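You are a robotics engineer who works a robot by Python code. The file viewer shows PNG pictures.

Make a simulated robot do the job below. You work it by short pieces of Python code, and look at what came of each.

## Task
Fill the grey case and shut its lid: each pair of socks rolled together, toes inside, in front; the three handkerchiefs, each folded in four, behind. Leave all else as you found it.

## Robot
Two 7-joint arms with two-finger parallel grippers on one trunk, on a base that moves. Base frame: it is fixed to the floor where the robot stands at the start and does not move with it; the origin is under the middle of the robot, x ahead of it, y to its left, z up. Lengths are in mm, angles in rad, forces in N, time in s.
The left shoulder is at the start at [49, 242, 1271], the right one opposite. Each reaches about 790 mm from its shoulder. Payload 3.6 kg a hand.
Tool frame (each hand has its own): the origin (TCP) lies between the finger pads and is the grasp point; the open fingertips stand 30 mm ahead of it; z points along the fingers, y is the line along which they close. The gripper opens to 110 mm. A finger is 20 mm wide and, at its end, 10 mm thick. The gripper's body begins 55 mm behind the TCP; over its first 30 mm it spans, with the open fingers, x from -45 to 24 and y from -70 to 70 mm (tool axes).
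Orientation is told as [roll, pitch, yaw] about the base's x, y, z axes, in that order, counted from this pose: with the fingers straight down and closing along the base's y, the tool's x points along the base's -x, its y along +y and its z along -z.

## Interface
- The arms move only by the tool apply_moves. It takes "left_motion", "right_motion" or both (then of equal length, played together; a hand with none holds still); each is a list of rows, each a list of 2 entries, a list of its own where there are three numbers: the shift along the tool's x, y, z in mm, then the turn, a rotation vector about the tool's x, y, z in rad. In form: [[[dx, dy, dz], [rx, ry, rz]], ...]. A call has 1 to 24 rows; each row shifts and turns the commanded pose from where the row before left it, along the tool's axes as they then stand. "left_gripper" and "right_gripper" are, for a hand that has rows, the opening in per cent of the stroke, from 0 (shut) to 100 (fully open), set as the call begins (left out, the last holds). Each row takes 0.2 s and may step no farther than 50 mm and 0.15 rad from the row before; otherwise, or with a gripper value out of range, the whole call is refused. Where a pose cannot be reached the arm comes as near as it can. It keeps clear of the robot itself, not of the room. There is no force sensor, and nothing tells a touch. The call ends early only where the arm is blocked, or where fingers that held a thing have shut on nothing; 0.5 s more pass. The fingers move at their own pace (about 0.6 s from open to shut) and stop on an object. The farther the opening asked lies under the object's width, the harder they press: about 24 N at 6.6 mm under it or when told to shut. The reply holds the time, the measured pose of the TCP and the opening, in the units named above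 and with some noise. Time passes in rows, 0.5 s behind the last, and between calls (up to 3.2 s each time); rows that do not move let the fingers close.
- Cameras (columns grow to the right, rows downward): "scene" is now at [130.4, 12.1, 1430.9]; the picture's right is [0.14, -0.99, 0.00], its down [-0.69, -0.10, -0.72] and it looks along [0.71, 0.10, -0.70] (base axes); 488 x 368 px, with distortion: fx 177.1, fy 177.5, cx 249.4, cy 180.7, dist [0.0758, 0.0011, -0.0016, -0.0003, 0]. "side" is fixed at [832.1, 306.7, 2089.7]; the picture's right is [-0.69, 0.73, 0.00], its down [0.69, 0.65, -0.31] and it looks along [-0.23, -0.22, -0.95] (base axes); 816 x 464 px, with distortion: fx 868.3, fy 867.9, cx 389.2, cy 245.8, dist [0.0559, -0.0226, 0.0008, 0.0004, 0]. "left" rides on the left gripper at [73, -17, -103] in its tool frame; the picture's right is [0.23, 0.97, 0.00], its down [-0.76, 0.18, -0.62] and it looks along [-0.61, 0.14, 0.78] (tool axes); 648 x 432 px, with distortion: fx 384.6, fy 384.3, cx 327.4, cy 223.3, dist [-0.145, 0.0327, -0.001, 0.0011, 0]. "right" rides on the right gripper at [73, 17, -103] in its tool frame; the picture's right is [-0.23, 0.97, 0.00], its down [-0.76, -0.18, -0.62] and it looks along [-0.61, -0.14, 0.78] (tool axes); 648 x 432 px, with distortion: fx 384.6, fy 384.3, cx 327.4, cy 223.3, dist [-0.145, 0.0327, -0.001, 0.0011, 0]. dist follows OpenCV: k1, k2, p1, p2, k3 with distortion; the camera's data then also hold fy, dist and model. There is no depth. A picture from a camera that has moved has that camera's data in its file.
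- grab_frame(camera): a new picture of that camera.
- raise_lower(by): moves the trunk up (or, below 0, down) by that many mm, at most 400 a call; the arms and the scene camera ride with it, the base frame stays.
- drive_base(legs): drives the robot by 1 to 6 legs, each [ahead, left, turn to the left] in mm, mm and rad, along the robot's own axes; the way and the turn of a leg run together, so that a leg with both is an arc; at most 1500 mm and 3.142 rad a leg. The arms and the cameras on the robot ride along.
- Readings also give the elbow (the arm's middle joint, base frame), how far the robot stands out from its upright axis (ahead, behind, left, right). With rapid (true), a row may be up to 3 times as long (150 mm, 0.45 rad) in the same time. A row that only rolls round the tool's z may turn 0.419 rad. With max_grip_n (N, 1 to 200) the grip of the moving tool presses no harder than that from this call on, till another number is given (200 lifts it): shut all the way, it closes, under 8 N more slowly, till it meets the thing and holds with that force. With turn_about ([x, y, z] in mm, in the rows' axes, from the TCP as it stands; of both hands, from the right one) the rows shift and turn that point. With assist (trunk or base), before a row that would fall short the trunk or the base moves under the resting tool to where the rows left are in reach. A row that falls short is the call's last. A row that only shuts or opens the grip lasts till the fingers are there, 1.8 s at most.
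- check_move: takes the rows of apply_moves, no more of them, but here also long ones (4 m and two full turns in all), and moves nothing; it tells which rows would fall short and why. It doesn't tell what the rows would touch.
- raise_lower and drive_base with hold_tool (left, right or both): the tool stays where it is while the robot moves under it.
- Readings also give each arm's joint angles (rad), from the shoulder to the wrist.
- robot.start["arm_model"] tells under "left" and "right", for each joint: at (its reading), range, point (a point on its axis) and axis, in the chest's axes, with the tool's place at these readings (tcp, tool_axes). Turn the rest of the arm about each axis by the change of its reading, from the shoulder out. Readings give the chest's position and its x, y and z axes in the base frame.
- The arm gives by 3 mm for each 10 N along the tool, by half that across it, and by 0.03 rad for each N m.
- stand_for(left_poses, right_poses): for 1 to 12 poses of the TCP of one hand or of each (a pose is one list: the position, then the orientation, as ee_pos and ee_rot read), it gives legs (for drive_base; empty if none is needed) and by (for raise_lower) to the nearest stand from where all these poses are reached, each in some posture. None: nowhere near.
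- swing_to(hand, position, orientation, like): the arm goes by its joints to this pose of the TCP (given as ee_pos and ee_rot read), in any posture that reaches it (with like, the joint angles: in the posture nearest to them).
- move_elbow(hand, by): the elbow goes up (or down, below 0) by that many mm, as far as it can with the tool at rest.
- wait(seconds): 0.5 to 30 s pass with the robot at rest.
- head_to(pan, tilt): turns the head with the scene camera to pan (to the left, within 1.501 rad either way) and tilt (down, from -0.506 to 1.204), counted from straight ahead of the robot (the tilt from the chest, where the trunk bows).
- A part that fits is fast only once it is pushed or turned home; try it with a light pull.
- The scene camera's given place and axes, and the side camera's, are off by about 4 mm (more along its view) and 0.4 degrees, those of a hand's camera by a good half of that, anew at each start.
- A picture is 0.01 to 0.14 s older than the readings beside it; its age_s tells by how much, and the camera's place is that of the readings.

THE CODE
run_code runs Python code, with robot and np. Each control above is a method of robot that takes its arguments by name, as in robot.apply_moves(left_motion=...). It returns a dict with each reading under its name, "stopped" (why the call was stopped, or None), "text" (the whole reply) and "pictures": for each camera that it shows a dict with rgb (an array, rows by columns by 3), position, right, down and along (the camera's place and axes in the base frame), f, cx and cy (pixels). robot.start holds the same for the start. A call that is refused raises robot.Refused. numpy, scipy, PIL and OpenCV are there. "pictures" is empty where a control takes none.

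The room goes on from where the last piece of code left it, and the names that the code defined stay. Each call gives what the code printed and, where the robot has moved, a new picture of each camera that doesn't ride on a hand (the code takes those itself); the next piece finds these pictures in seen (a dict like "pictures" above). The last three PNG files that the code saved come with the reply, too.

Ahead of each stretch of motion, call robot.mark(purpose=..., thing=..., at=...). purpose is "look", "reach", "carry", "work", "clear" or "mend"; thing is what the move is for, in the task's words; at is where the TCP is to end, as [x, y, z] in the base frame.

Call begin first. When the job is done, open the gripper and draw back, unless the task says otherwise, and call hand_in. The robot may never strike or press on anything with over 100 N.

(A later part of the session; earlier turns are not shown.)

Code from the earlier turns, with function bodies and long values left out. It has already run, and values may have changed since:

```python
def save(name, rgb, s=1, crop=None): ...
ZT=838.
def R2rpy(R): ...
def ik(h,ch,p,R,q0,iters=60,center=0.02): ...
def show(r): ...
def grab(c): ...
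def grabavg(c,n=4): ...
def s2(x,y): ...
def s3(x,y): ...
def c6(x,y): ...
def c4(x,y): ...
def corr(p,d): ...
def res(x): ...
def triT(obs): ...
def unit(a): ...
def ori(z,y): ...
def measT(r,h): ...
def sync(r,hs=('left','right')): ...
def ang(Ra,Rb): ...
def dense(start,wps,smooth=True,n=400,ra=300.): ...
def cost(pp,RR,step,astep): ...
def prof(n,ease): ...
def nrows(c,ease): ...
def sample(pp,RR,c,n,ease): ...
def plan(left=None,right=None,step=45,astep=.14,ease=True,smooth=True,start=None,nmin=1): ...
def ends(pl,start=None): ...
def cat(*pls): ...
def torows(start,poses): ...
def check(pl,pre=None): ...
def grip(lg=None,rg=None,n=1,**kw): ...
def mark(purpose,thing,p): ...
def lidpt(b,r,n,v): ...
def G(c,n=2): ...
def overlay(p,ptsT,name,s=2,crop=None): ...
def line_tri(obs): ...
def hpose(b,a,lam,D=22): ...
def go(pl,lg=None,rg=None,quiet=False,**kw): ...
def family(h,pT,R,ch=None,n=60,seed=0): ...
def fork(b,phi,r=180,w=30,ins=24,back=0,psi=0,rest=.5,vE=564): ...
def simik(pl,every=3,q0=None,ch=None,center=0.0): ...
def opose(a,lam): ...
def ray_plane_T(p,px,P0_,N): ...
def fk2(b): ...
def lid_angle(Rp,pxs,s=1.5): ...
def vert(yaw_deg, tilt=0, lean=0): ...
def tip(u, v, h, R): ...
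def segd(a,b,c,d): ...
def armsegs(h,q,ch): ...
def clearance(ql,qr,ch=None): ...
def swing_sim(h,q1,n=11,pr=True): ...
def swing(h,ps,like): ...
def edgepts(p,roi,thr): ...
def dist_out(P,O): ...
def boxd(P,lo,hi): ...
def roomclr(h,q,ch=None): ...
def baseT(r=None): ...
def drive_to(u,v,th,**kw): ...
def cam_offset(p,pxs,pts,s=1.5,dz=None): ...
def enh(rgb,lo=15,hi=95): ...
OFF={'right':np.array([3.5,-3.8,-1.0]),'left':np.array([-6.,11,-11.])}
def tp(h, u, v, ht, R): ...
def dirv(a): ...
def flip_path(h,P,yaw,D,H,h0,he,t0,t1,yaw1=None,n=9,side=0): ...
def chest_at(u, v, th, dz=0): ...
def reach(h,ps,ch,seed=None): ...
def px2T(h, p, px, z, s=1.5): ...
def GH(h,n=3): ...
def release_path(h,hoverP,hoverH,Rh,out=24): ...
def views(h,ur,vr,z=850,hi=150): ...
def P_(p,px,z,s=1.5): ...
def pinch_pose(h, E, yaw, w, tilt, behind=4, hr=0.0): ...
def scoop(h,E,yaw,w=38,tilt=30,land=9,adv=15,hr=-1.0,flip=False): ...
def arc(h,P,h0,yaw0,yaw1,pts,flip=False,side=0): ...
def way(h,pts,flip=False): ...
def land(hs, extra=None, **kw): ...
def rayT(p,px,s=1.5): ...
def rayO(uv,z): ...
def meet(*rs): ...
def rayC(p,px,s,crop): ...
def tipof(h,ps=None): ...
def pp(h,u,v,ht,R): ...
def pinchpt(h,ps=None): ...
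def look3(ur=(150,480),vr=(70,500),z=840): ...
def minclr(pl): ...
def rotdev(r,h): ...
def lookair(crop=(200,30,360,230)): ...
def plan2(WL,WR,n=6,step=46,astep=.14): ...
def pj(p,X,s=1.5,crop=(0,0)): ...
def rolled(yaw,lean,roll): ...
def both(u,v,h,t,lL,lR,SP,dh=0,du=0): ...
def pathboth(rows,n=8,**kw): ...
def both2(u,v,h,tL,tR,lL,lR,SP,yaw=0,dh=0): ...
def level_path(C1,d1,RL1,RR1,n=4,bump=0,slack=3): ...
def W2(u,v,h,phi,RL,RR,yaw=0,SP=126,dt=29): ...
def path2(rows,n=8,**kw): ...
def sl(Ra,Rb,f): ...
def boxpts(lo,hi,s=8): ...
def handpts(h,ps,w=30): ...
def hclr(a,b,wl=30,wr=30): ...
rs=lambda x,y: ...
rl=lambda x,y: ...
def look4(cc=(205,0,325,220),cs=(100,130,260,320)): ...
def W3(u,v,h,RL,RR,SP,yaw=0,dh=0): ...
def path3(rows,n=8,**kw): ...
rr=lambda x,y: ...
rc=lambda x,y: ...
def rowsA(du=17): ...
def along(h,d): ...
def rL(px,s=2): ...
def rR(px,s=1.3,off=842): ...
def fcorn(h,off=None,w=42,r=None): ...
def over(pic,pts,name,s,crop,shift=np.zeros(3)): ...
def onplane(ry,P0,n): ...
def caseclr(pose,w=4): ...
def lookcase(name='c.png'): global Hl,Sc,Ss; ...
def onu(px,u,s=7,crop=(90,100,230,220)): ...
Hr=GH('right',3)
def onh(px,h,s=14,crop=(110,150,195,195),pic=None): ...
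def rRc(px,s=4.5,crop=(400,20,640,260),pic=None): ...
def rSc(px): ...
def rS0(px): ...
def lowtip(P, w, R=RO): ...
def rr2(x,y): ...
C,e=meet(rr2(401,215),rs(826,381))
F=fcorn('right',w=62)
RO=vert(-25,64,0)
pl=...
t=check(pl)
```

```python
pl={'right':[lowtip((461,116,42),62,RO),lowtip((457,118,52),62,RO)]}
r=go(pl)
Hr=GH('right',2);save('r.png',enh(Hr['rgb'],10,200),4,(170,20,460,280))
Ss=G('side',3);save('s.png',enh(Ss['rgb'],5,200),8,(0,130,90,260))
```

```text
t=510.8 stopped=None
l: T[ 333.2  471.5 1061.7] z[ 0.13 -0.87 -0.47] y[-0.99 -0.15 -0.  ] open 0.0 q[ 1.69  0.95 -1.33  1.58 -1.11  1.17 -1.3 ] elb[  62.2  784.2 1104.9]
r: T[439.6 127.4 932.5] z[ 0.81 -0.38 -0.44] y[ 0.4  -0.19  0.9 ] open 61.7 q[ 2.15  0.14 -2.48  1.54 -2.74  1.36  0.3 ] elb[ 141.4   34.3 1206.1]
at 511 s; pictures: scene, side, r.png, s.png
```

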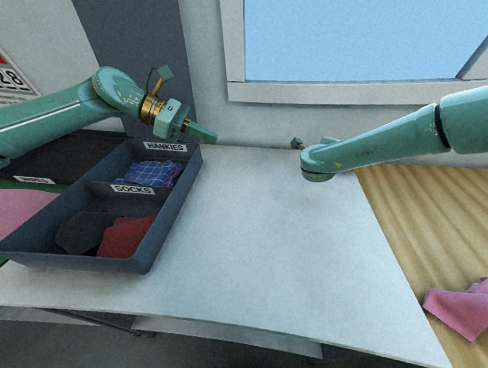

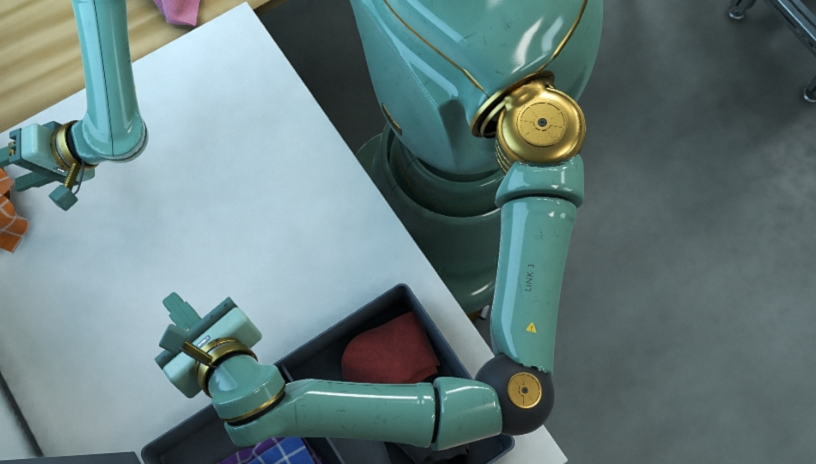

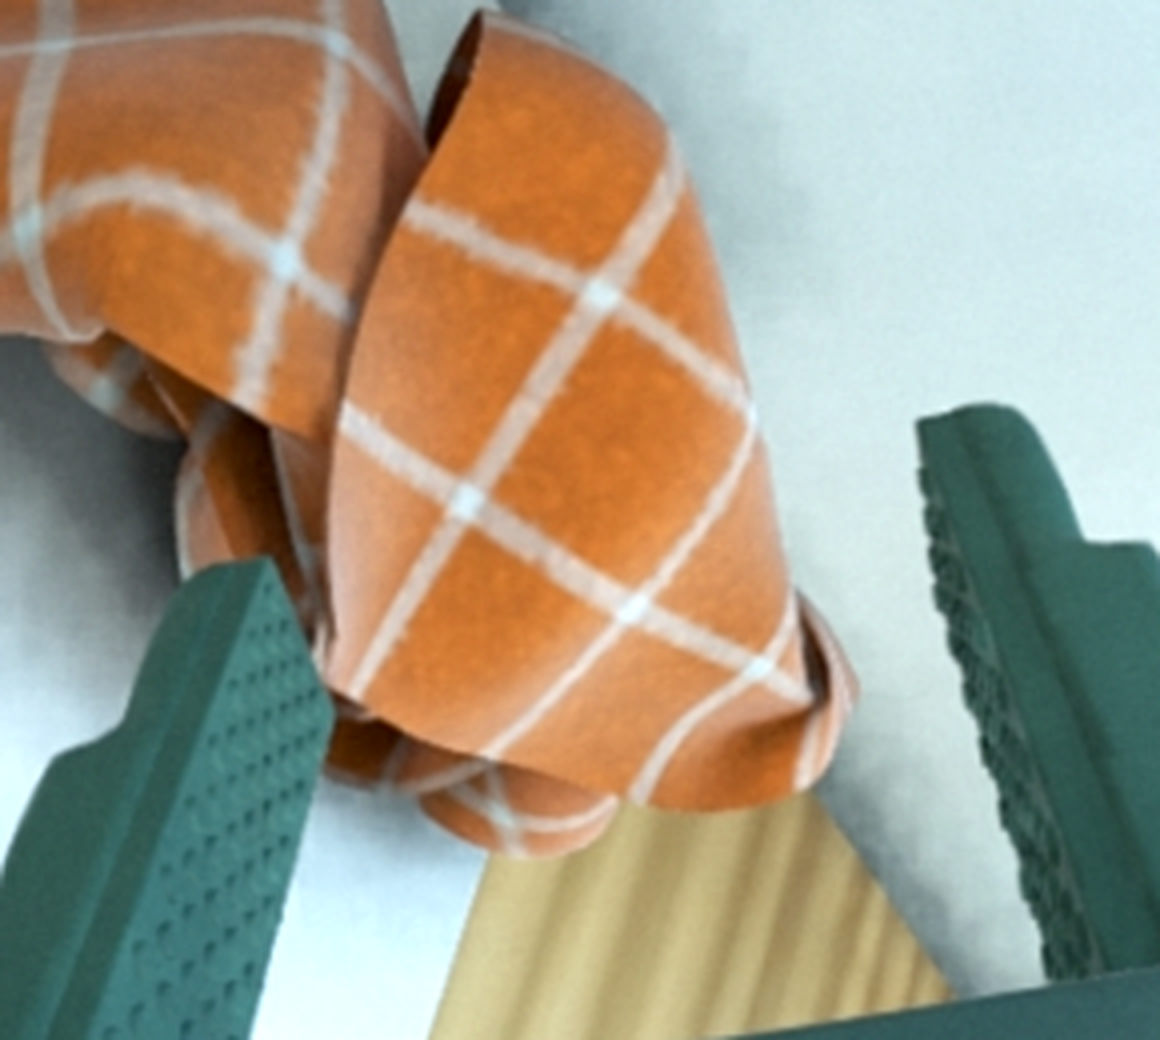

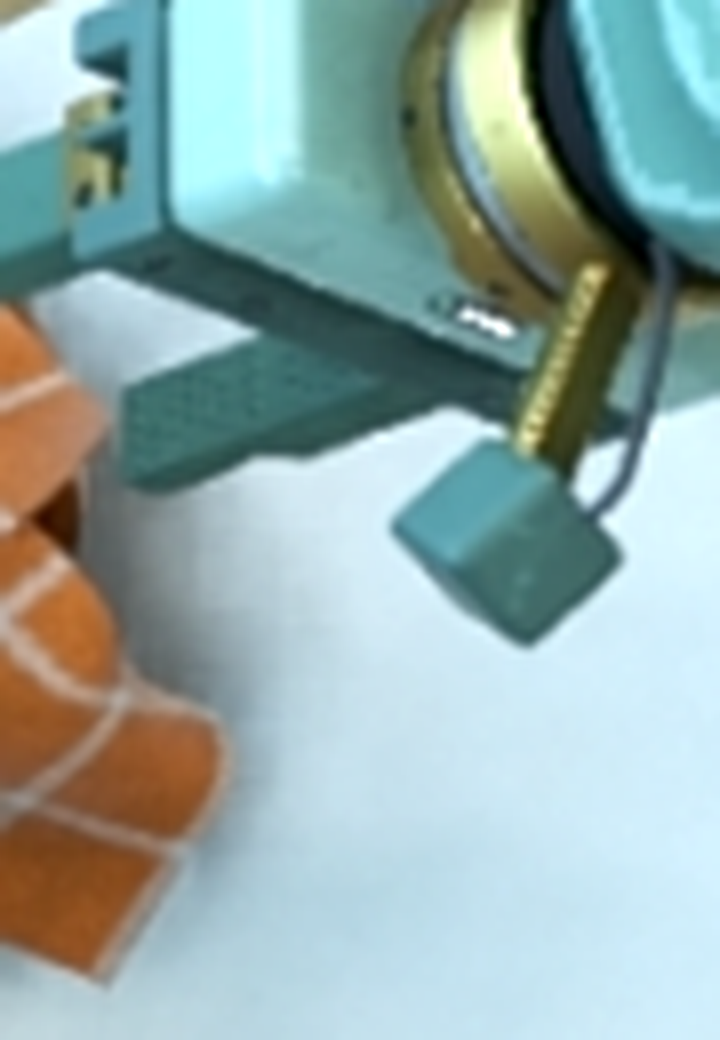

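```python
cR=(170,20,460,280);cS=(0,130,90,260)
def tri(a,b):return meet(rRc(a,4,cR),rayC(Ss,b,8,cS))
for n,a,b in [('corner',(325,680),(112,418)),('e1',(343,415),(14,525)),('e2',(357,692),(68,378)),('fL',(270,560),(124,475)),('fR',(334,705),(122,390))]:print(n,tri(a,b))
F=fcorn('right',w=62);print([(k,(X-[0,0,ZT]).round(1)) for k,X in F.items() if k[0]==-1 and k[2]==0])
Sc=G('scene',3)
```

```text
corner (array([451.3, 117.7,  56.9]), [0.5, 0.5])
e1 (array([476.2, 125.9,  53.6]), [0.0, 0.0])
e2 (array([456.9, 101.3,  47.5]), [0.6, 0.6])
fL (array([454.8, 131.6,  59.2]), [0.7, 0.7])
fR (array([448.2, 115.4,  58.2]), [0.9, 0.9])
[((-1, -1, 0), array([451. , 109. ,  52.4])), ((-1, 1, 0), array([459.5, 127.1,  52.5]))]
at 511 s; pictures: none, as the robot has not moved
```

```python
pl={'right':[lowtip((455,117,45),62,RO),lowtip((456,116,39),62,RO)]}
r=go(pl)
Hr=GH('right',2);save('r.png',enh(Hr['rgb'],10,200),4,(170,20,460,280))
Ss=G('side',3);save('s.png',enh(Ss['rgb'],5,200),8,(0,130,90,260))
```

```text
t=511.7 stopped=None
l: T[ 333.   471.4 1061.9] z[ 0.13 -0.87 -0.47] y[-0.99 -0.15 -0.  ] open 0.0 q[ 1.69  0.95 -1.33  1.58 -1.11  1.17 -1.3 ] elb[  62.2  784.2 1104.9]
r: T[438.  125.3 919.2] z[ 0.81 -0.38 -0.44] y[ 0.4  -0.19  0.9 ] open 61.7 q[ 2.12  0.14 -2.49  1.53 -2.77  1.36  0.33] elb[ 143.2   34.7 1198.1]
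  dev right [-2.4 -0.2  0.2] 0.006
at 512 s; pictures: scene, side, r.png, s.png
```

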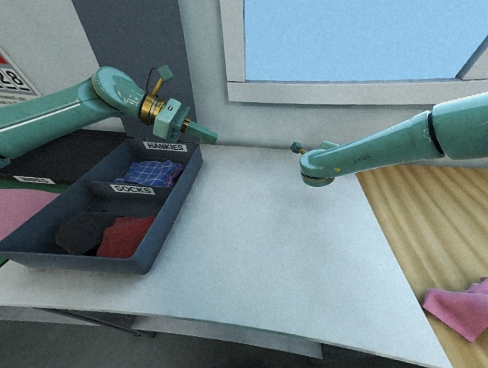

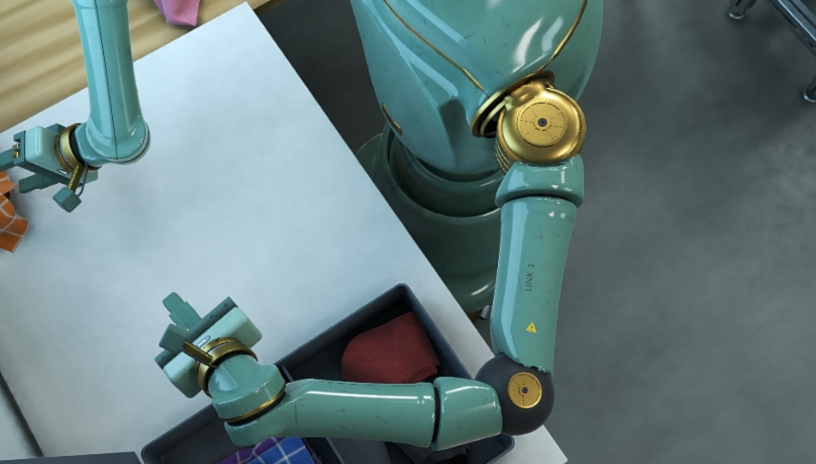

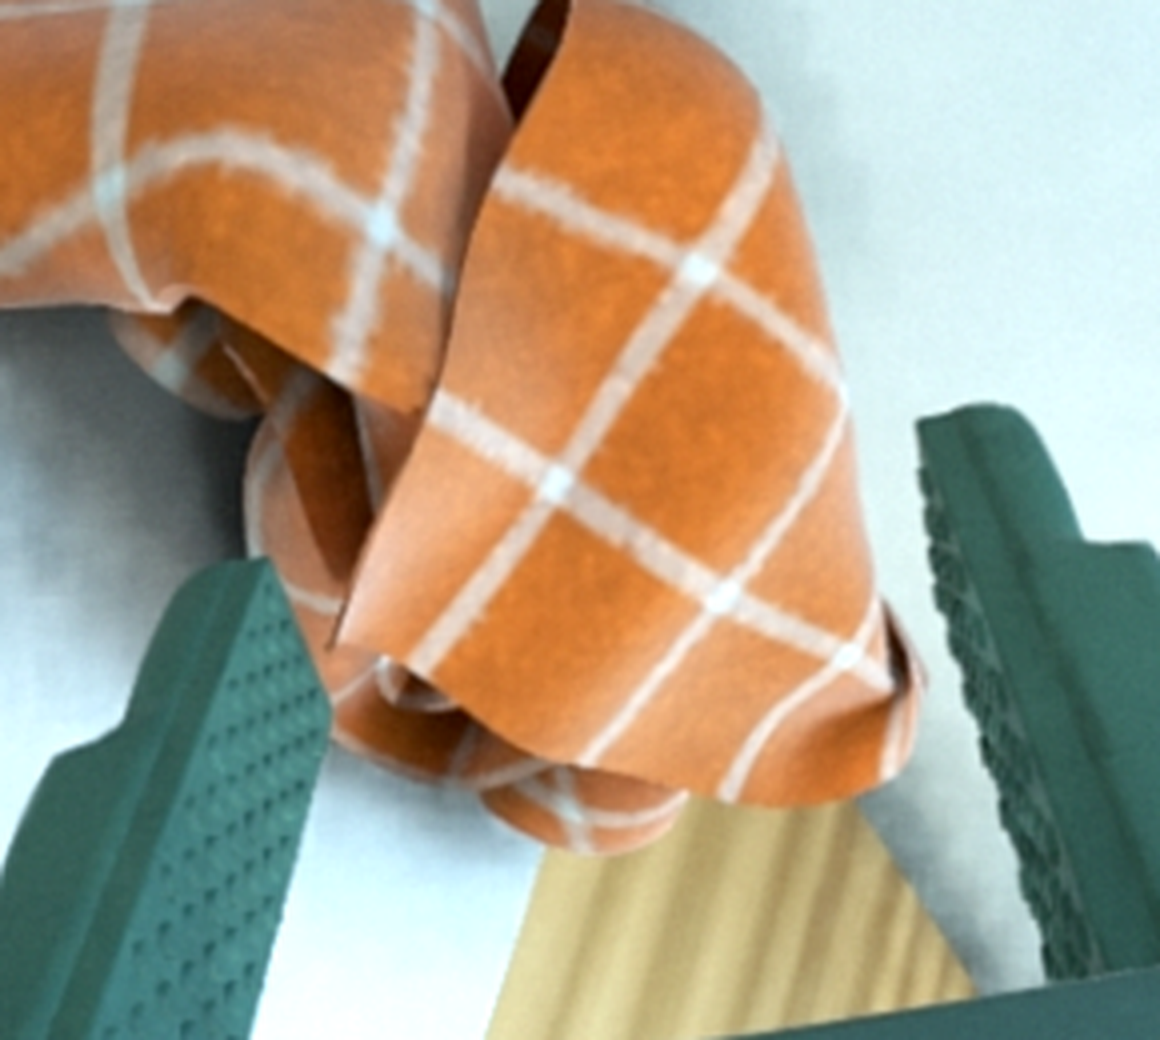

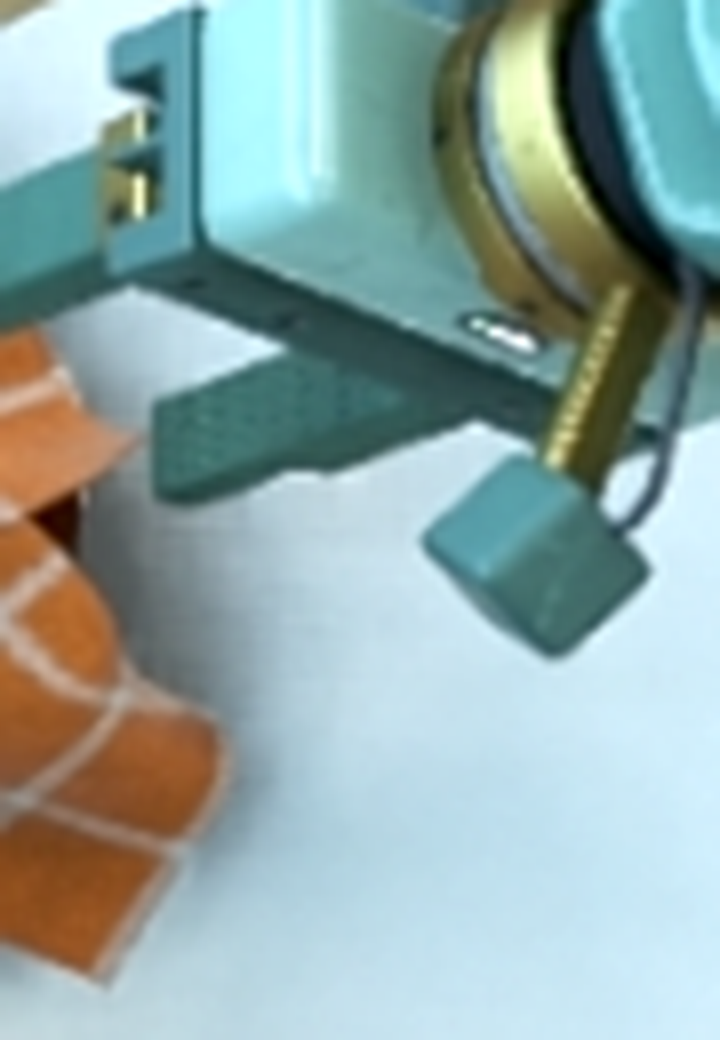

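```python
for n,a,b in [('corner',(337,645),(142,435)),('e1',(438,402),(14,520)),('e2',(422,668),(66,374)),('fL',(270,560),(156,492)),('fR',(334,705),(153,405))]:print(n,tri(a,b))
F=fcorn('right',w=62);print([(k,(X-[0,0,ZT]).round(1)) for k,X in F.items() if k[0]==-1 and k[2]==0])
```

```text
corner (array([450.5, 119.3,  47.8]), [0.7, 0.7])
e1 (array([476.2, 123.6,  51.4]), [0.0, 0.0])
e2 (array([458.8,  97.1,  40.9]), [1.8, 1.8])
fL (array([453.3, 129.9,  46.1]), [0.5, 0.5])
fR (array([446.8, 113.2,  44.8]), [0.9, 0.9])
[((-1, -1, 0), array([449.4, 106.9,  39.1])), ((-1, 1, 0), array([457.9, 124.9,  39.2]))]
at 512 s; pictures: none, as the robot has not moved
```

```python
pl={'right':[lowtip((459,114.5,33),62,RO),lowtip((468,110.5,27.5),62,RO),lowtip((476,107,24),62,RO)]}
r=go(pl)
Hr=GH('right',2);save('r.png',enh(Hr['rgb'],10,200),4,(170,20,460,280))
Ss=G('side',3);save('s.png',enh(Ss['rgb'],5,200),8,(0,130,90,260))
```

```text
t=512.7 stopped=None
l: T[ 333.1  471.4 1061.8] z[ 0.13 -0.87 -0.47] y[-0.99 -0.15 -0.  ] open 0.0 q[ 1.69  0.95 -1.33  1.58 -1.11  1.17 -1.3 ] elb[  62.2  784.2 1104.9]
r: T[458.6 115.4 903.9] z[ 0.81 -0.38 -0.44] y[ 0.4  -0.19  0.9 ] open 61.7 q[ 2.05  0.15 -2.49  1.42 -2.77  1.29  0.31] elb[ 147.7   33.9 1178.1]
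  dev right [-1.8 -1.1 -0.1] 0.006
at 513 s; pictures: scene, side, r.png, s.png
```

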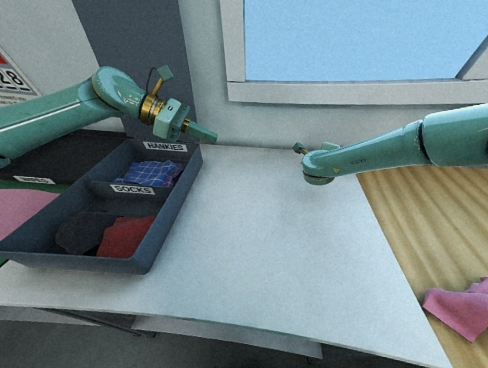

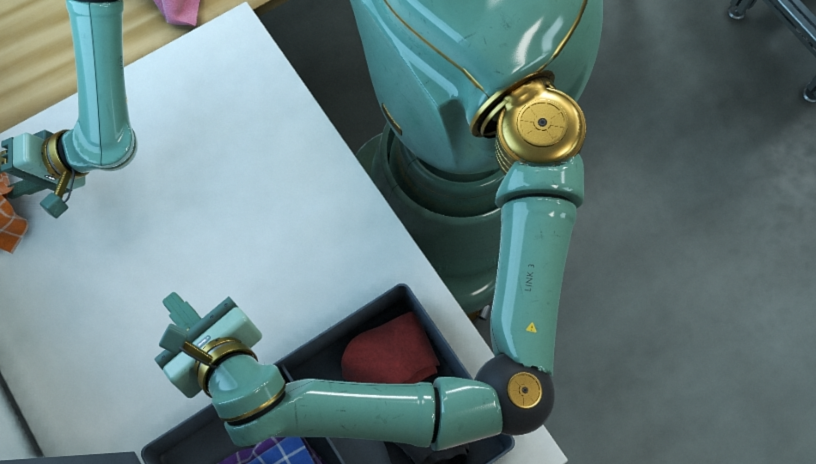

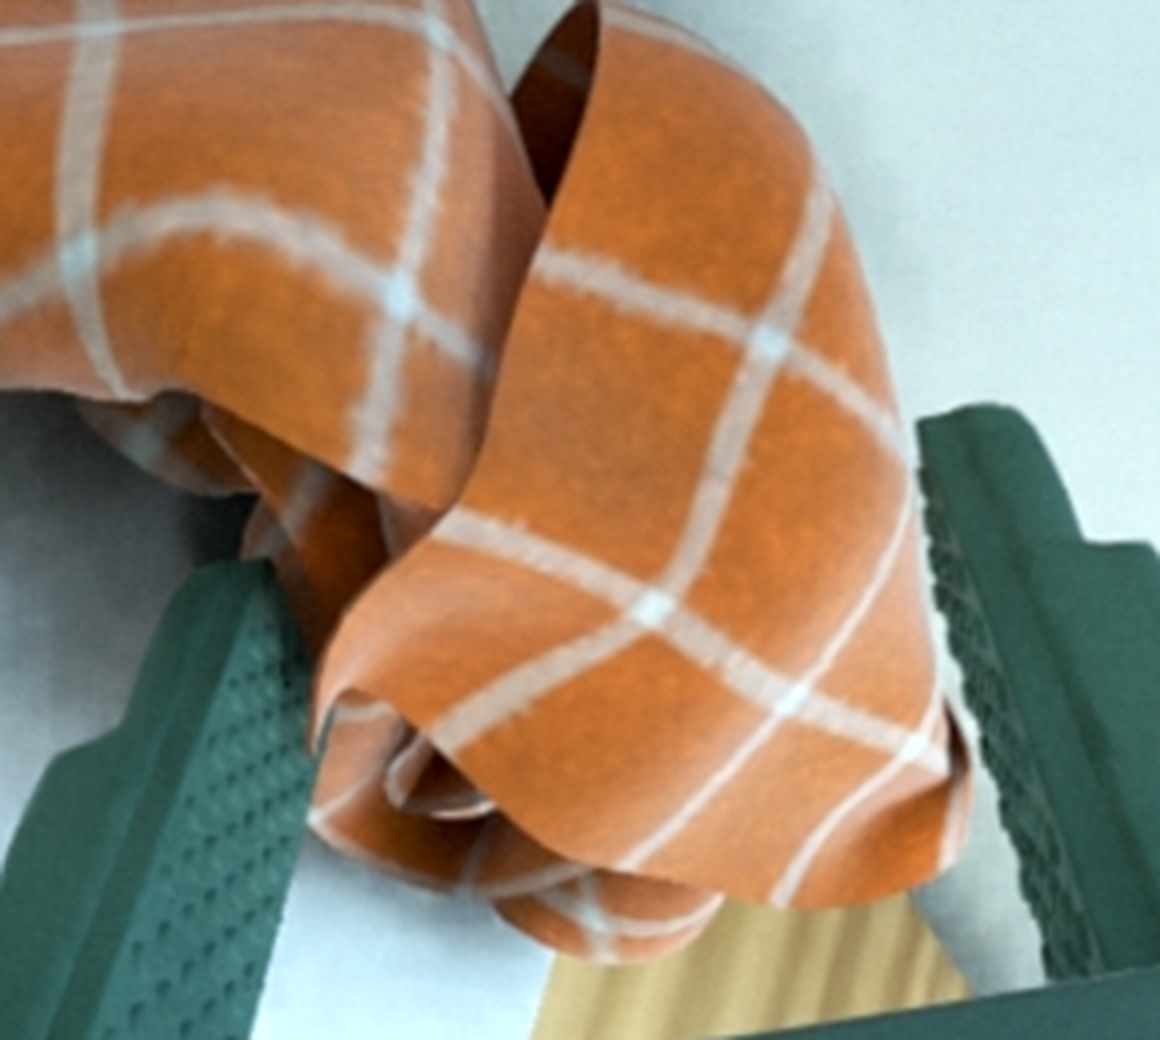

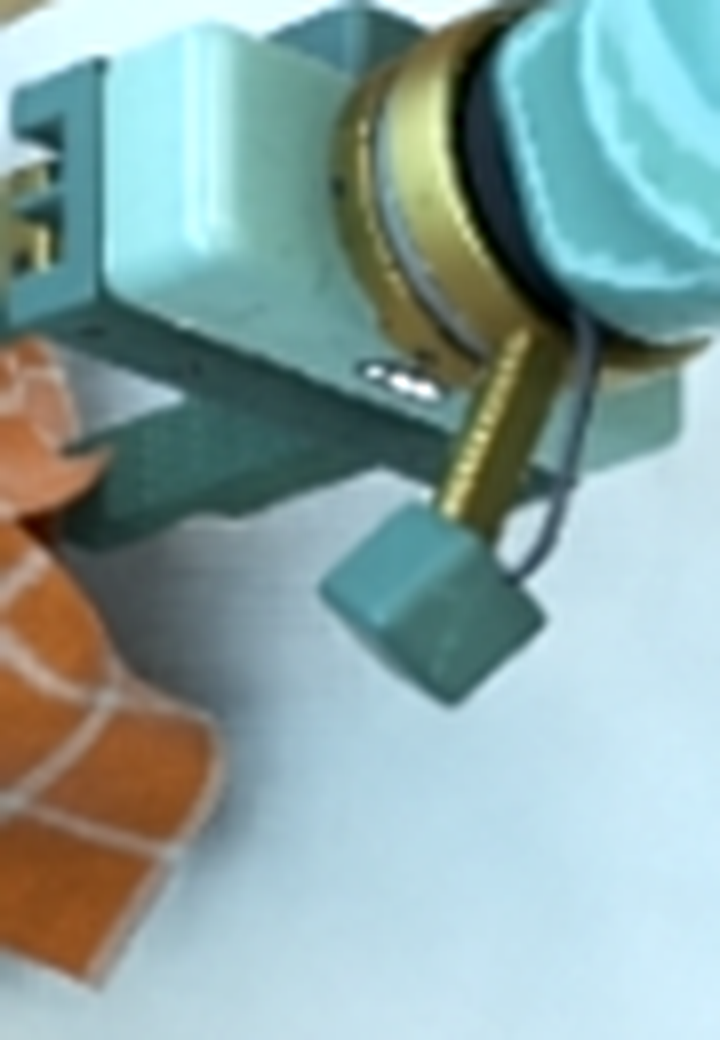

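```python
pl={'right':[lowtip((476,105,21),62,RO)]*2}
r=go(pl,rg=0)
Hr=GH('right',2);save('r.png',enh(Hr['rgb'],10,200),4,(170,20,460,280))
Ss=G('side',3);save('s.png',enh(Ss['rgb'],5,200),8,(0,130,90,260))
```

```text
t=513.7 stopped=None
l: T[ 333.1  471.4 1061.8] z[ 0.13 -0.87 -0.47] y[-0.99 -0.15 -0.  ] open 0.0 q[ 1.69  0.95 -1.33  1.58 -1.11  1.17 -1.3 ] elb[  62.2  784.2 1104.9]
r: T[458.8 114.  901.3] z[ 0.81 -0.38 -0.44] y[ 0.4  -0.19  0.9 ] open 8.5 q[ 2.05  0.15 -2.49  1.42 -2.77  1.29  0.31] elb[ 148.9   33.  1176. ]
at 514 s; pictures: scene, side, r.png, s.png
```

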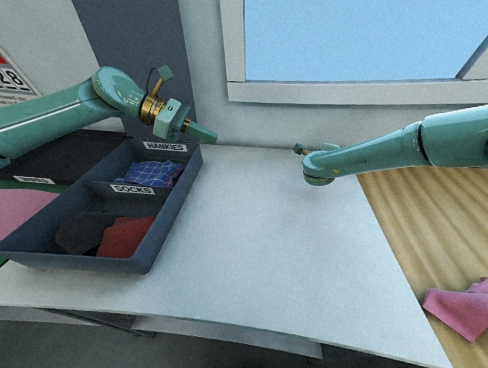

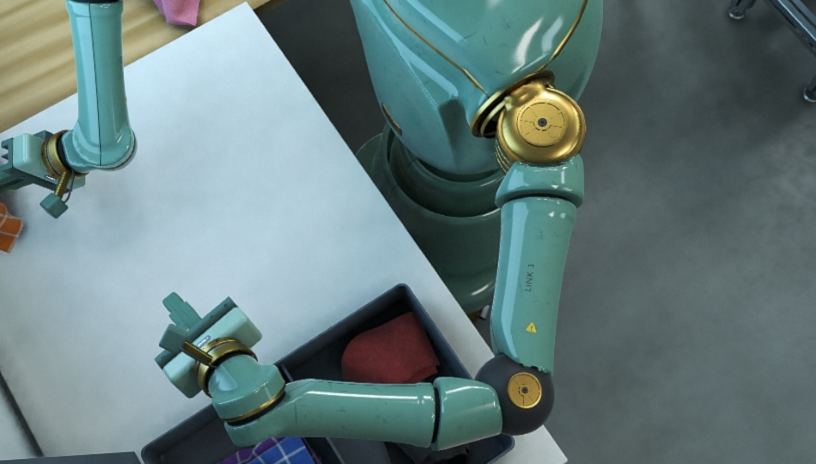

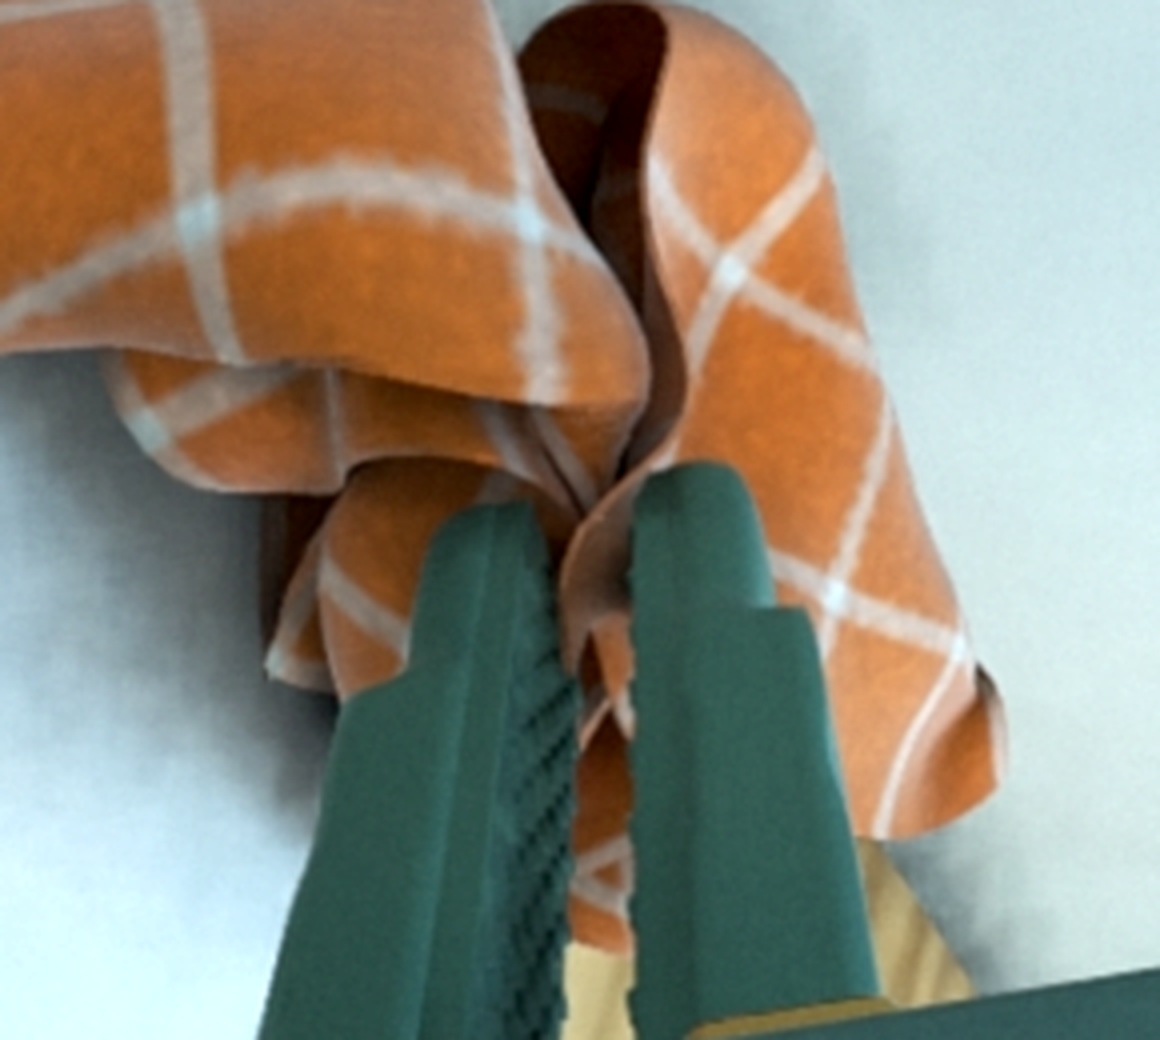

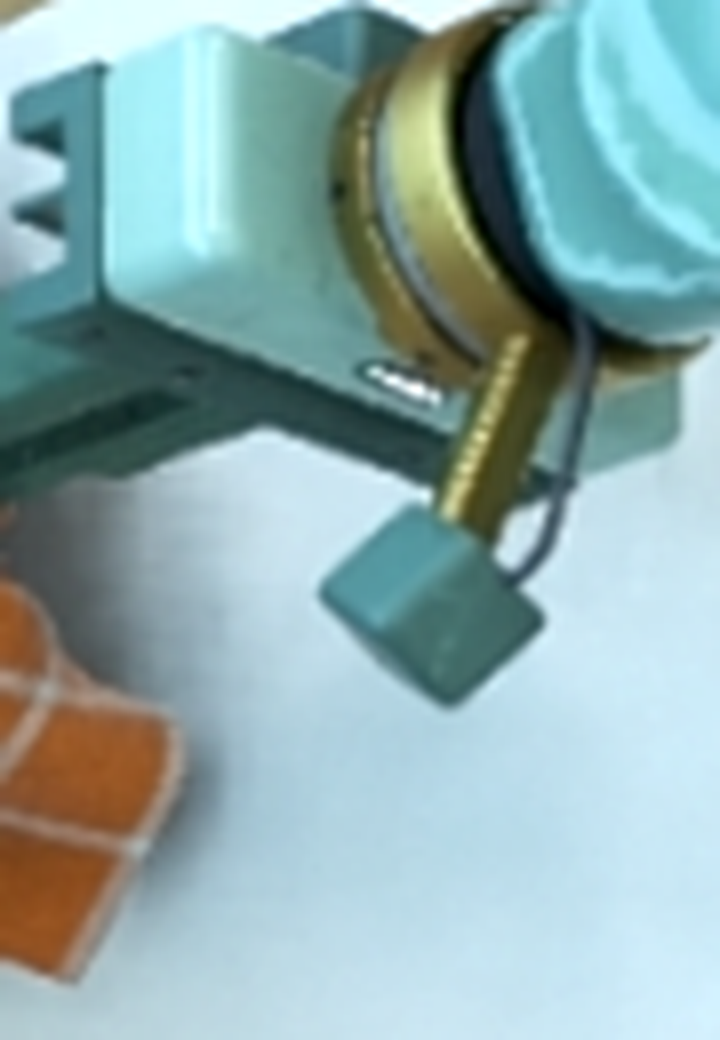

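```python
q=robot.grab_frame(camera='right');print(q['text'][:900])
Hr=GH('right',2);save('r.png',enh(Hr['rgb'],10,200),7,(250,100,400,230))
```

```text
taken
at 514 s; pictures: r.png
```

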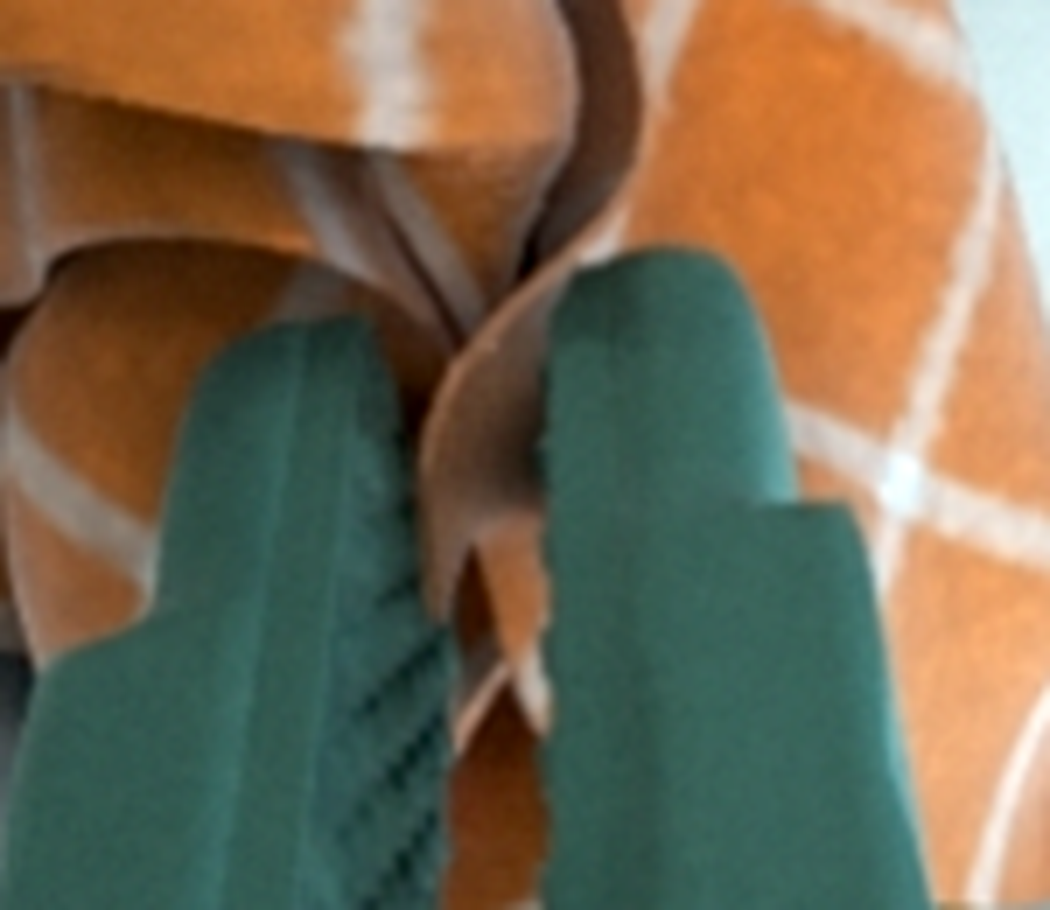

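```python
mark('carry','orange handkerchief: lift by its corner',[340,270,ZT+410])
P=tipof('right');print(P)
pl=plan(right=[tp('right',P[0]-8,P[1]+4,P[2]+18,vert(-25,60,0)),tp('right',P[0]-14,P[1]+8,P[2]+50,vert(-25,52,0))],step=18)
r=go(pl)
Hr=GH('right',2);save('r.png',enh(Hr['rgb'],10,200),4,(170,20,460,280))
```

```text
[488.3162747   99.25682679  48.86261544]
t=515.2 stopped=None
l: T[ 333.1  471.4 1061.7] z[ 0.13 -0.87 -0.47] y[-0.99 -0.15 -0.  ] open 0.0 q[ 1.69  0.95 -1.33  1.58 -1.11  1.17 -1.3 ] elb[  62.2  784.2 1104.9]
r: T[447.3 120.9 956.8] z[ 0.71 -0.33 -0.62] y[ 0.56 -0.27  0.79] open 2.2 q[ 2.2   0.22 -2.39  1.47 -2.42  1.2   0.05] elb[ 132.7   11.6 1223. ]
  dev right [-2.1 -0.1  0.5] 0.006
at 516 s; pictures: scene, side, r.png
```

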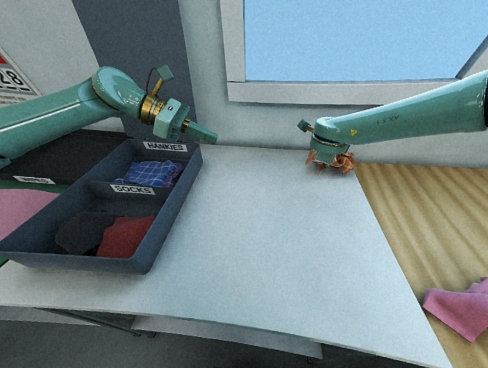

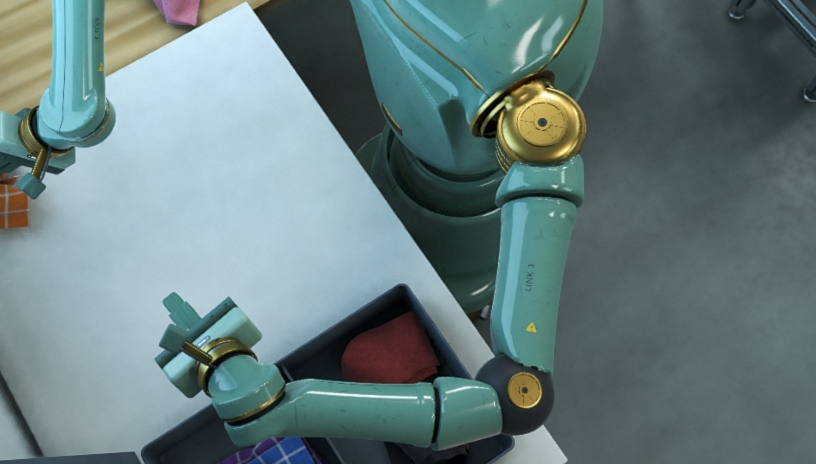

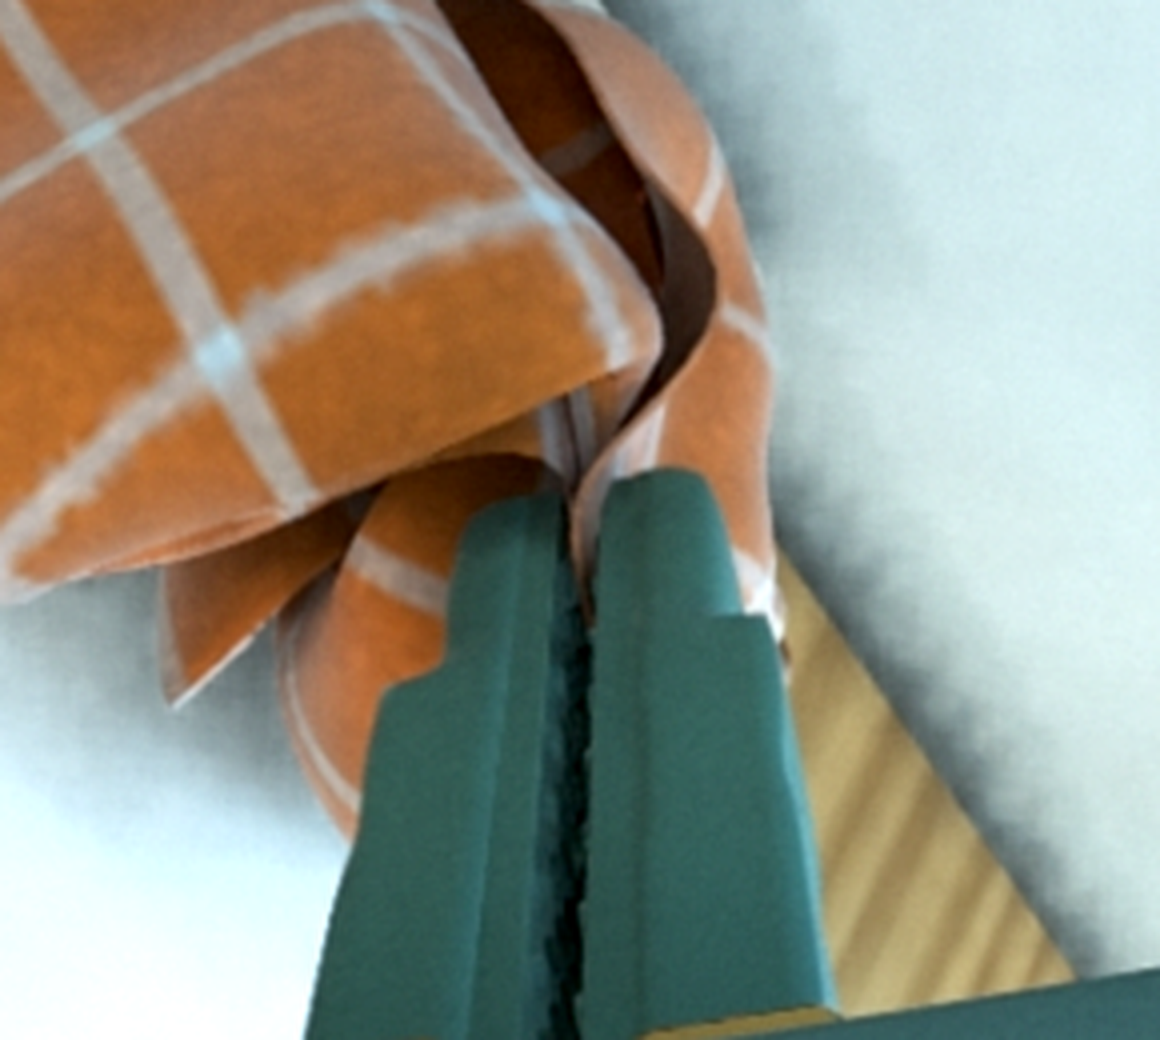

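```python
pl=plan(right=[tp('right',455,135,190,vert(-20,40,4)),tp('right',400,200,300,vert(-10,26,10)),tp('right',345,255,385,vert(0,12,15))],step=45)
t=check(pl)
if 'every row' in t:
    r=go(pl)
    look4(cc=(215,0,345,220),cs=(40,60,220,260))
```

```text
check: every row is in reach
t=517.9 stopped=None
l: T[ 333.1  471.3 1061.8] z[ 0.13 -0.87 -0.47] y[-0.99 -0.15 -0.  ] open 0.0 q[ 1.69  0.95 -1.33  1.58 -1.11  1.17 -1.3 ] elb[  62.4  783.1 1105.9]
r: T[ 333.   249.7 1253.3] z[ 0.2   0.27 -0.94] y[ 0.98 -0.01  0.21] open 2.2 q[ 2.53  0.16 -1.88  0.9  -1.42  1.89 -1.47] elb[  77.2   40.  1324. ]
  dev right [-2.4 -1.3  1. ] 0.01
at 520 s; pictures: scene, side, r.png, c.png, l.png
```

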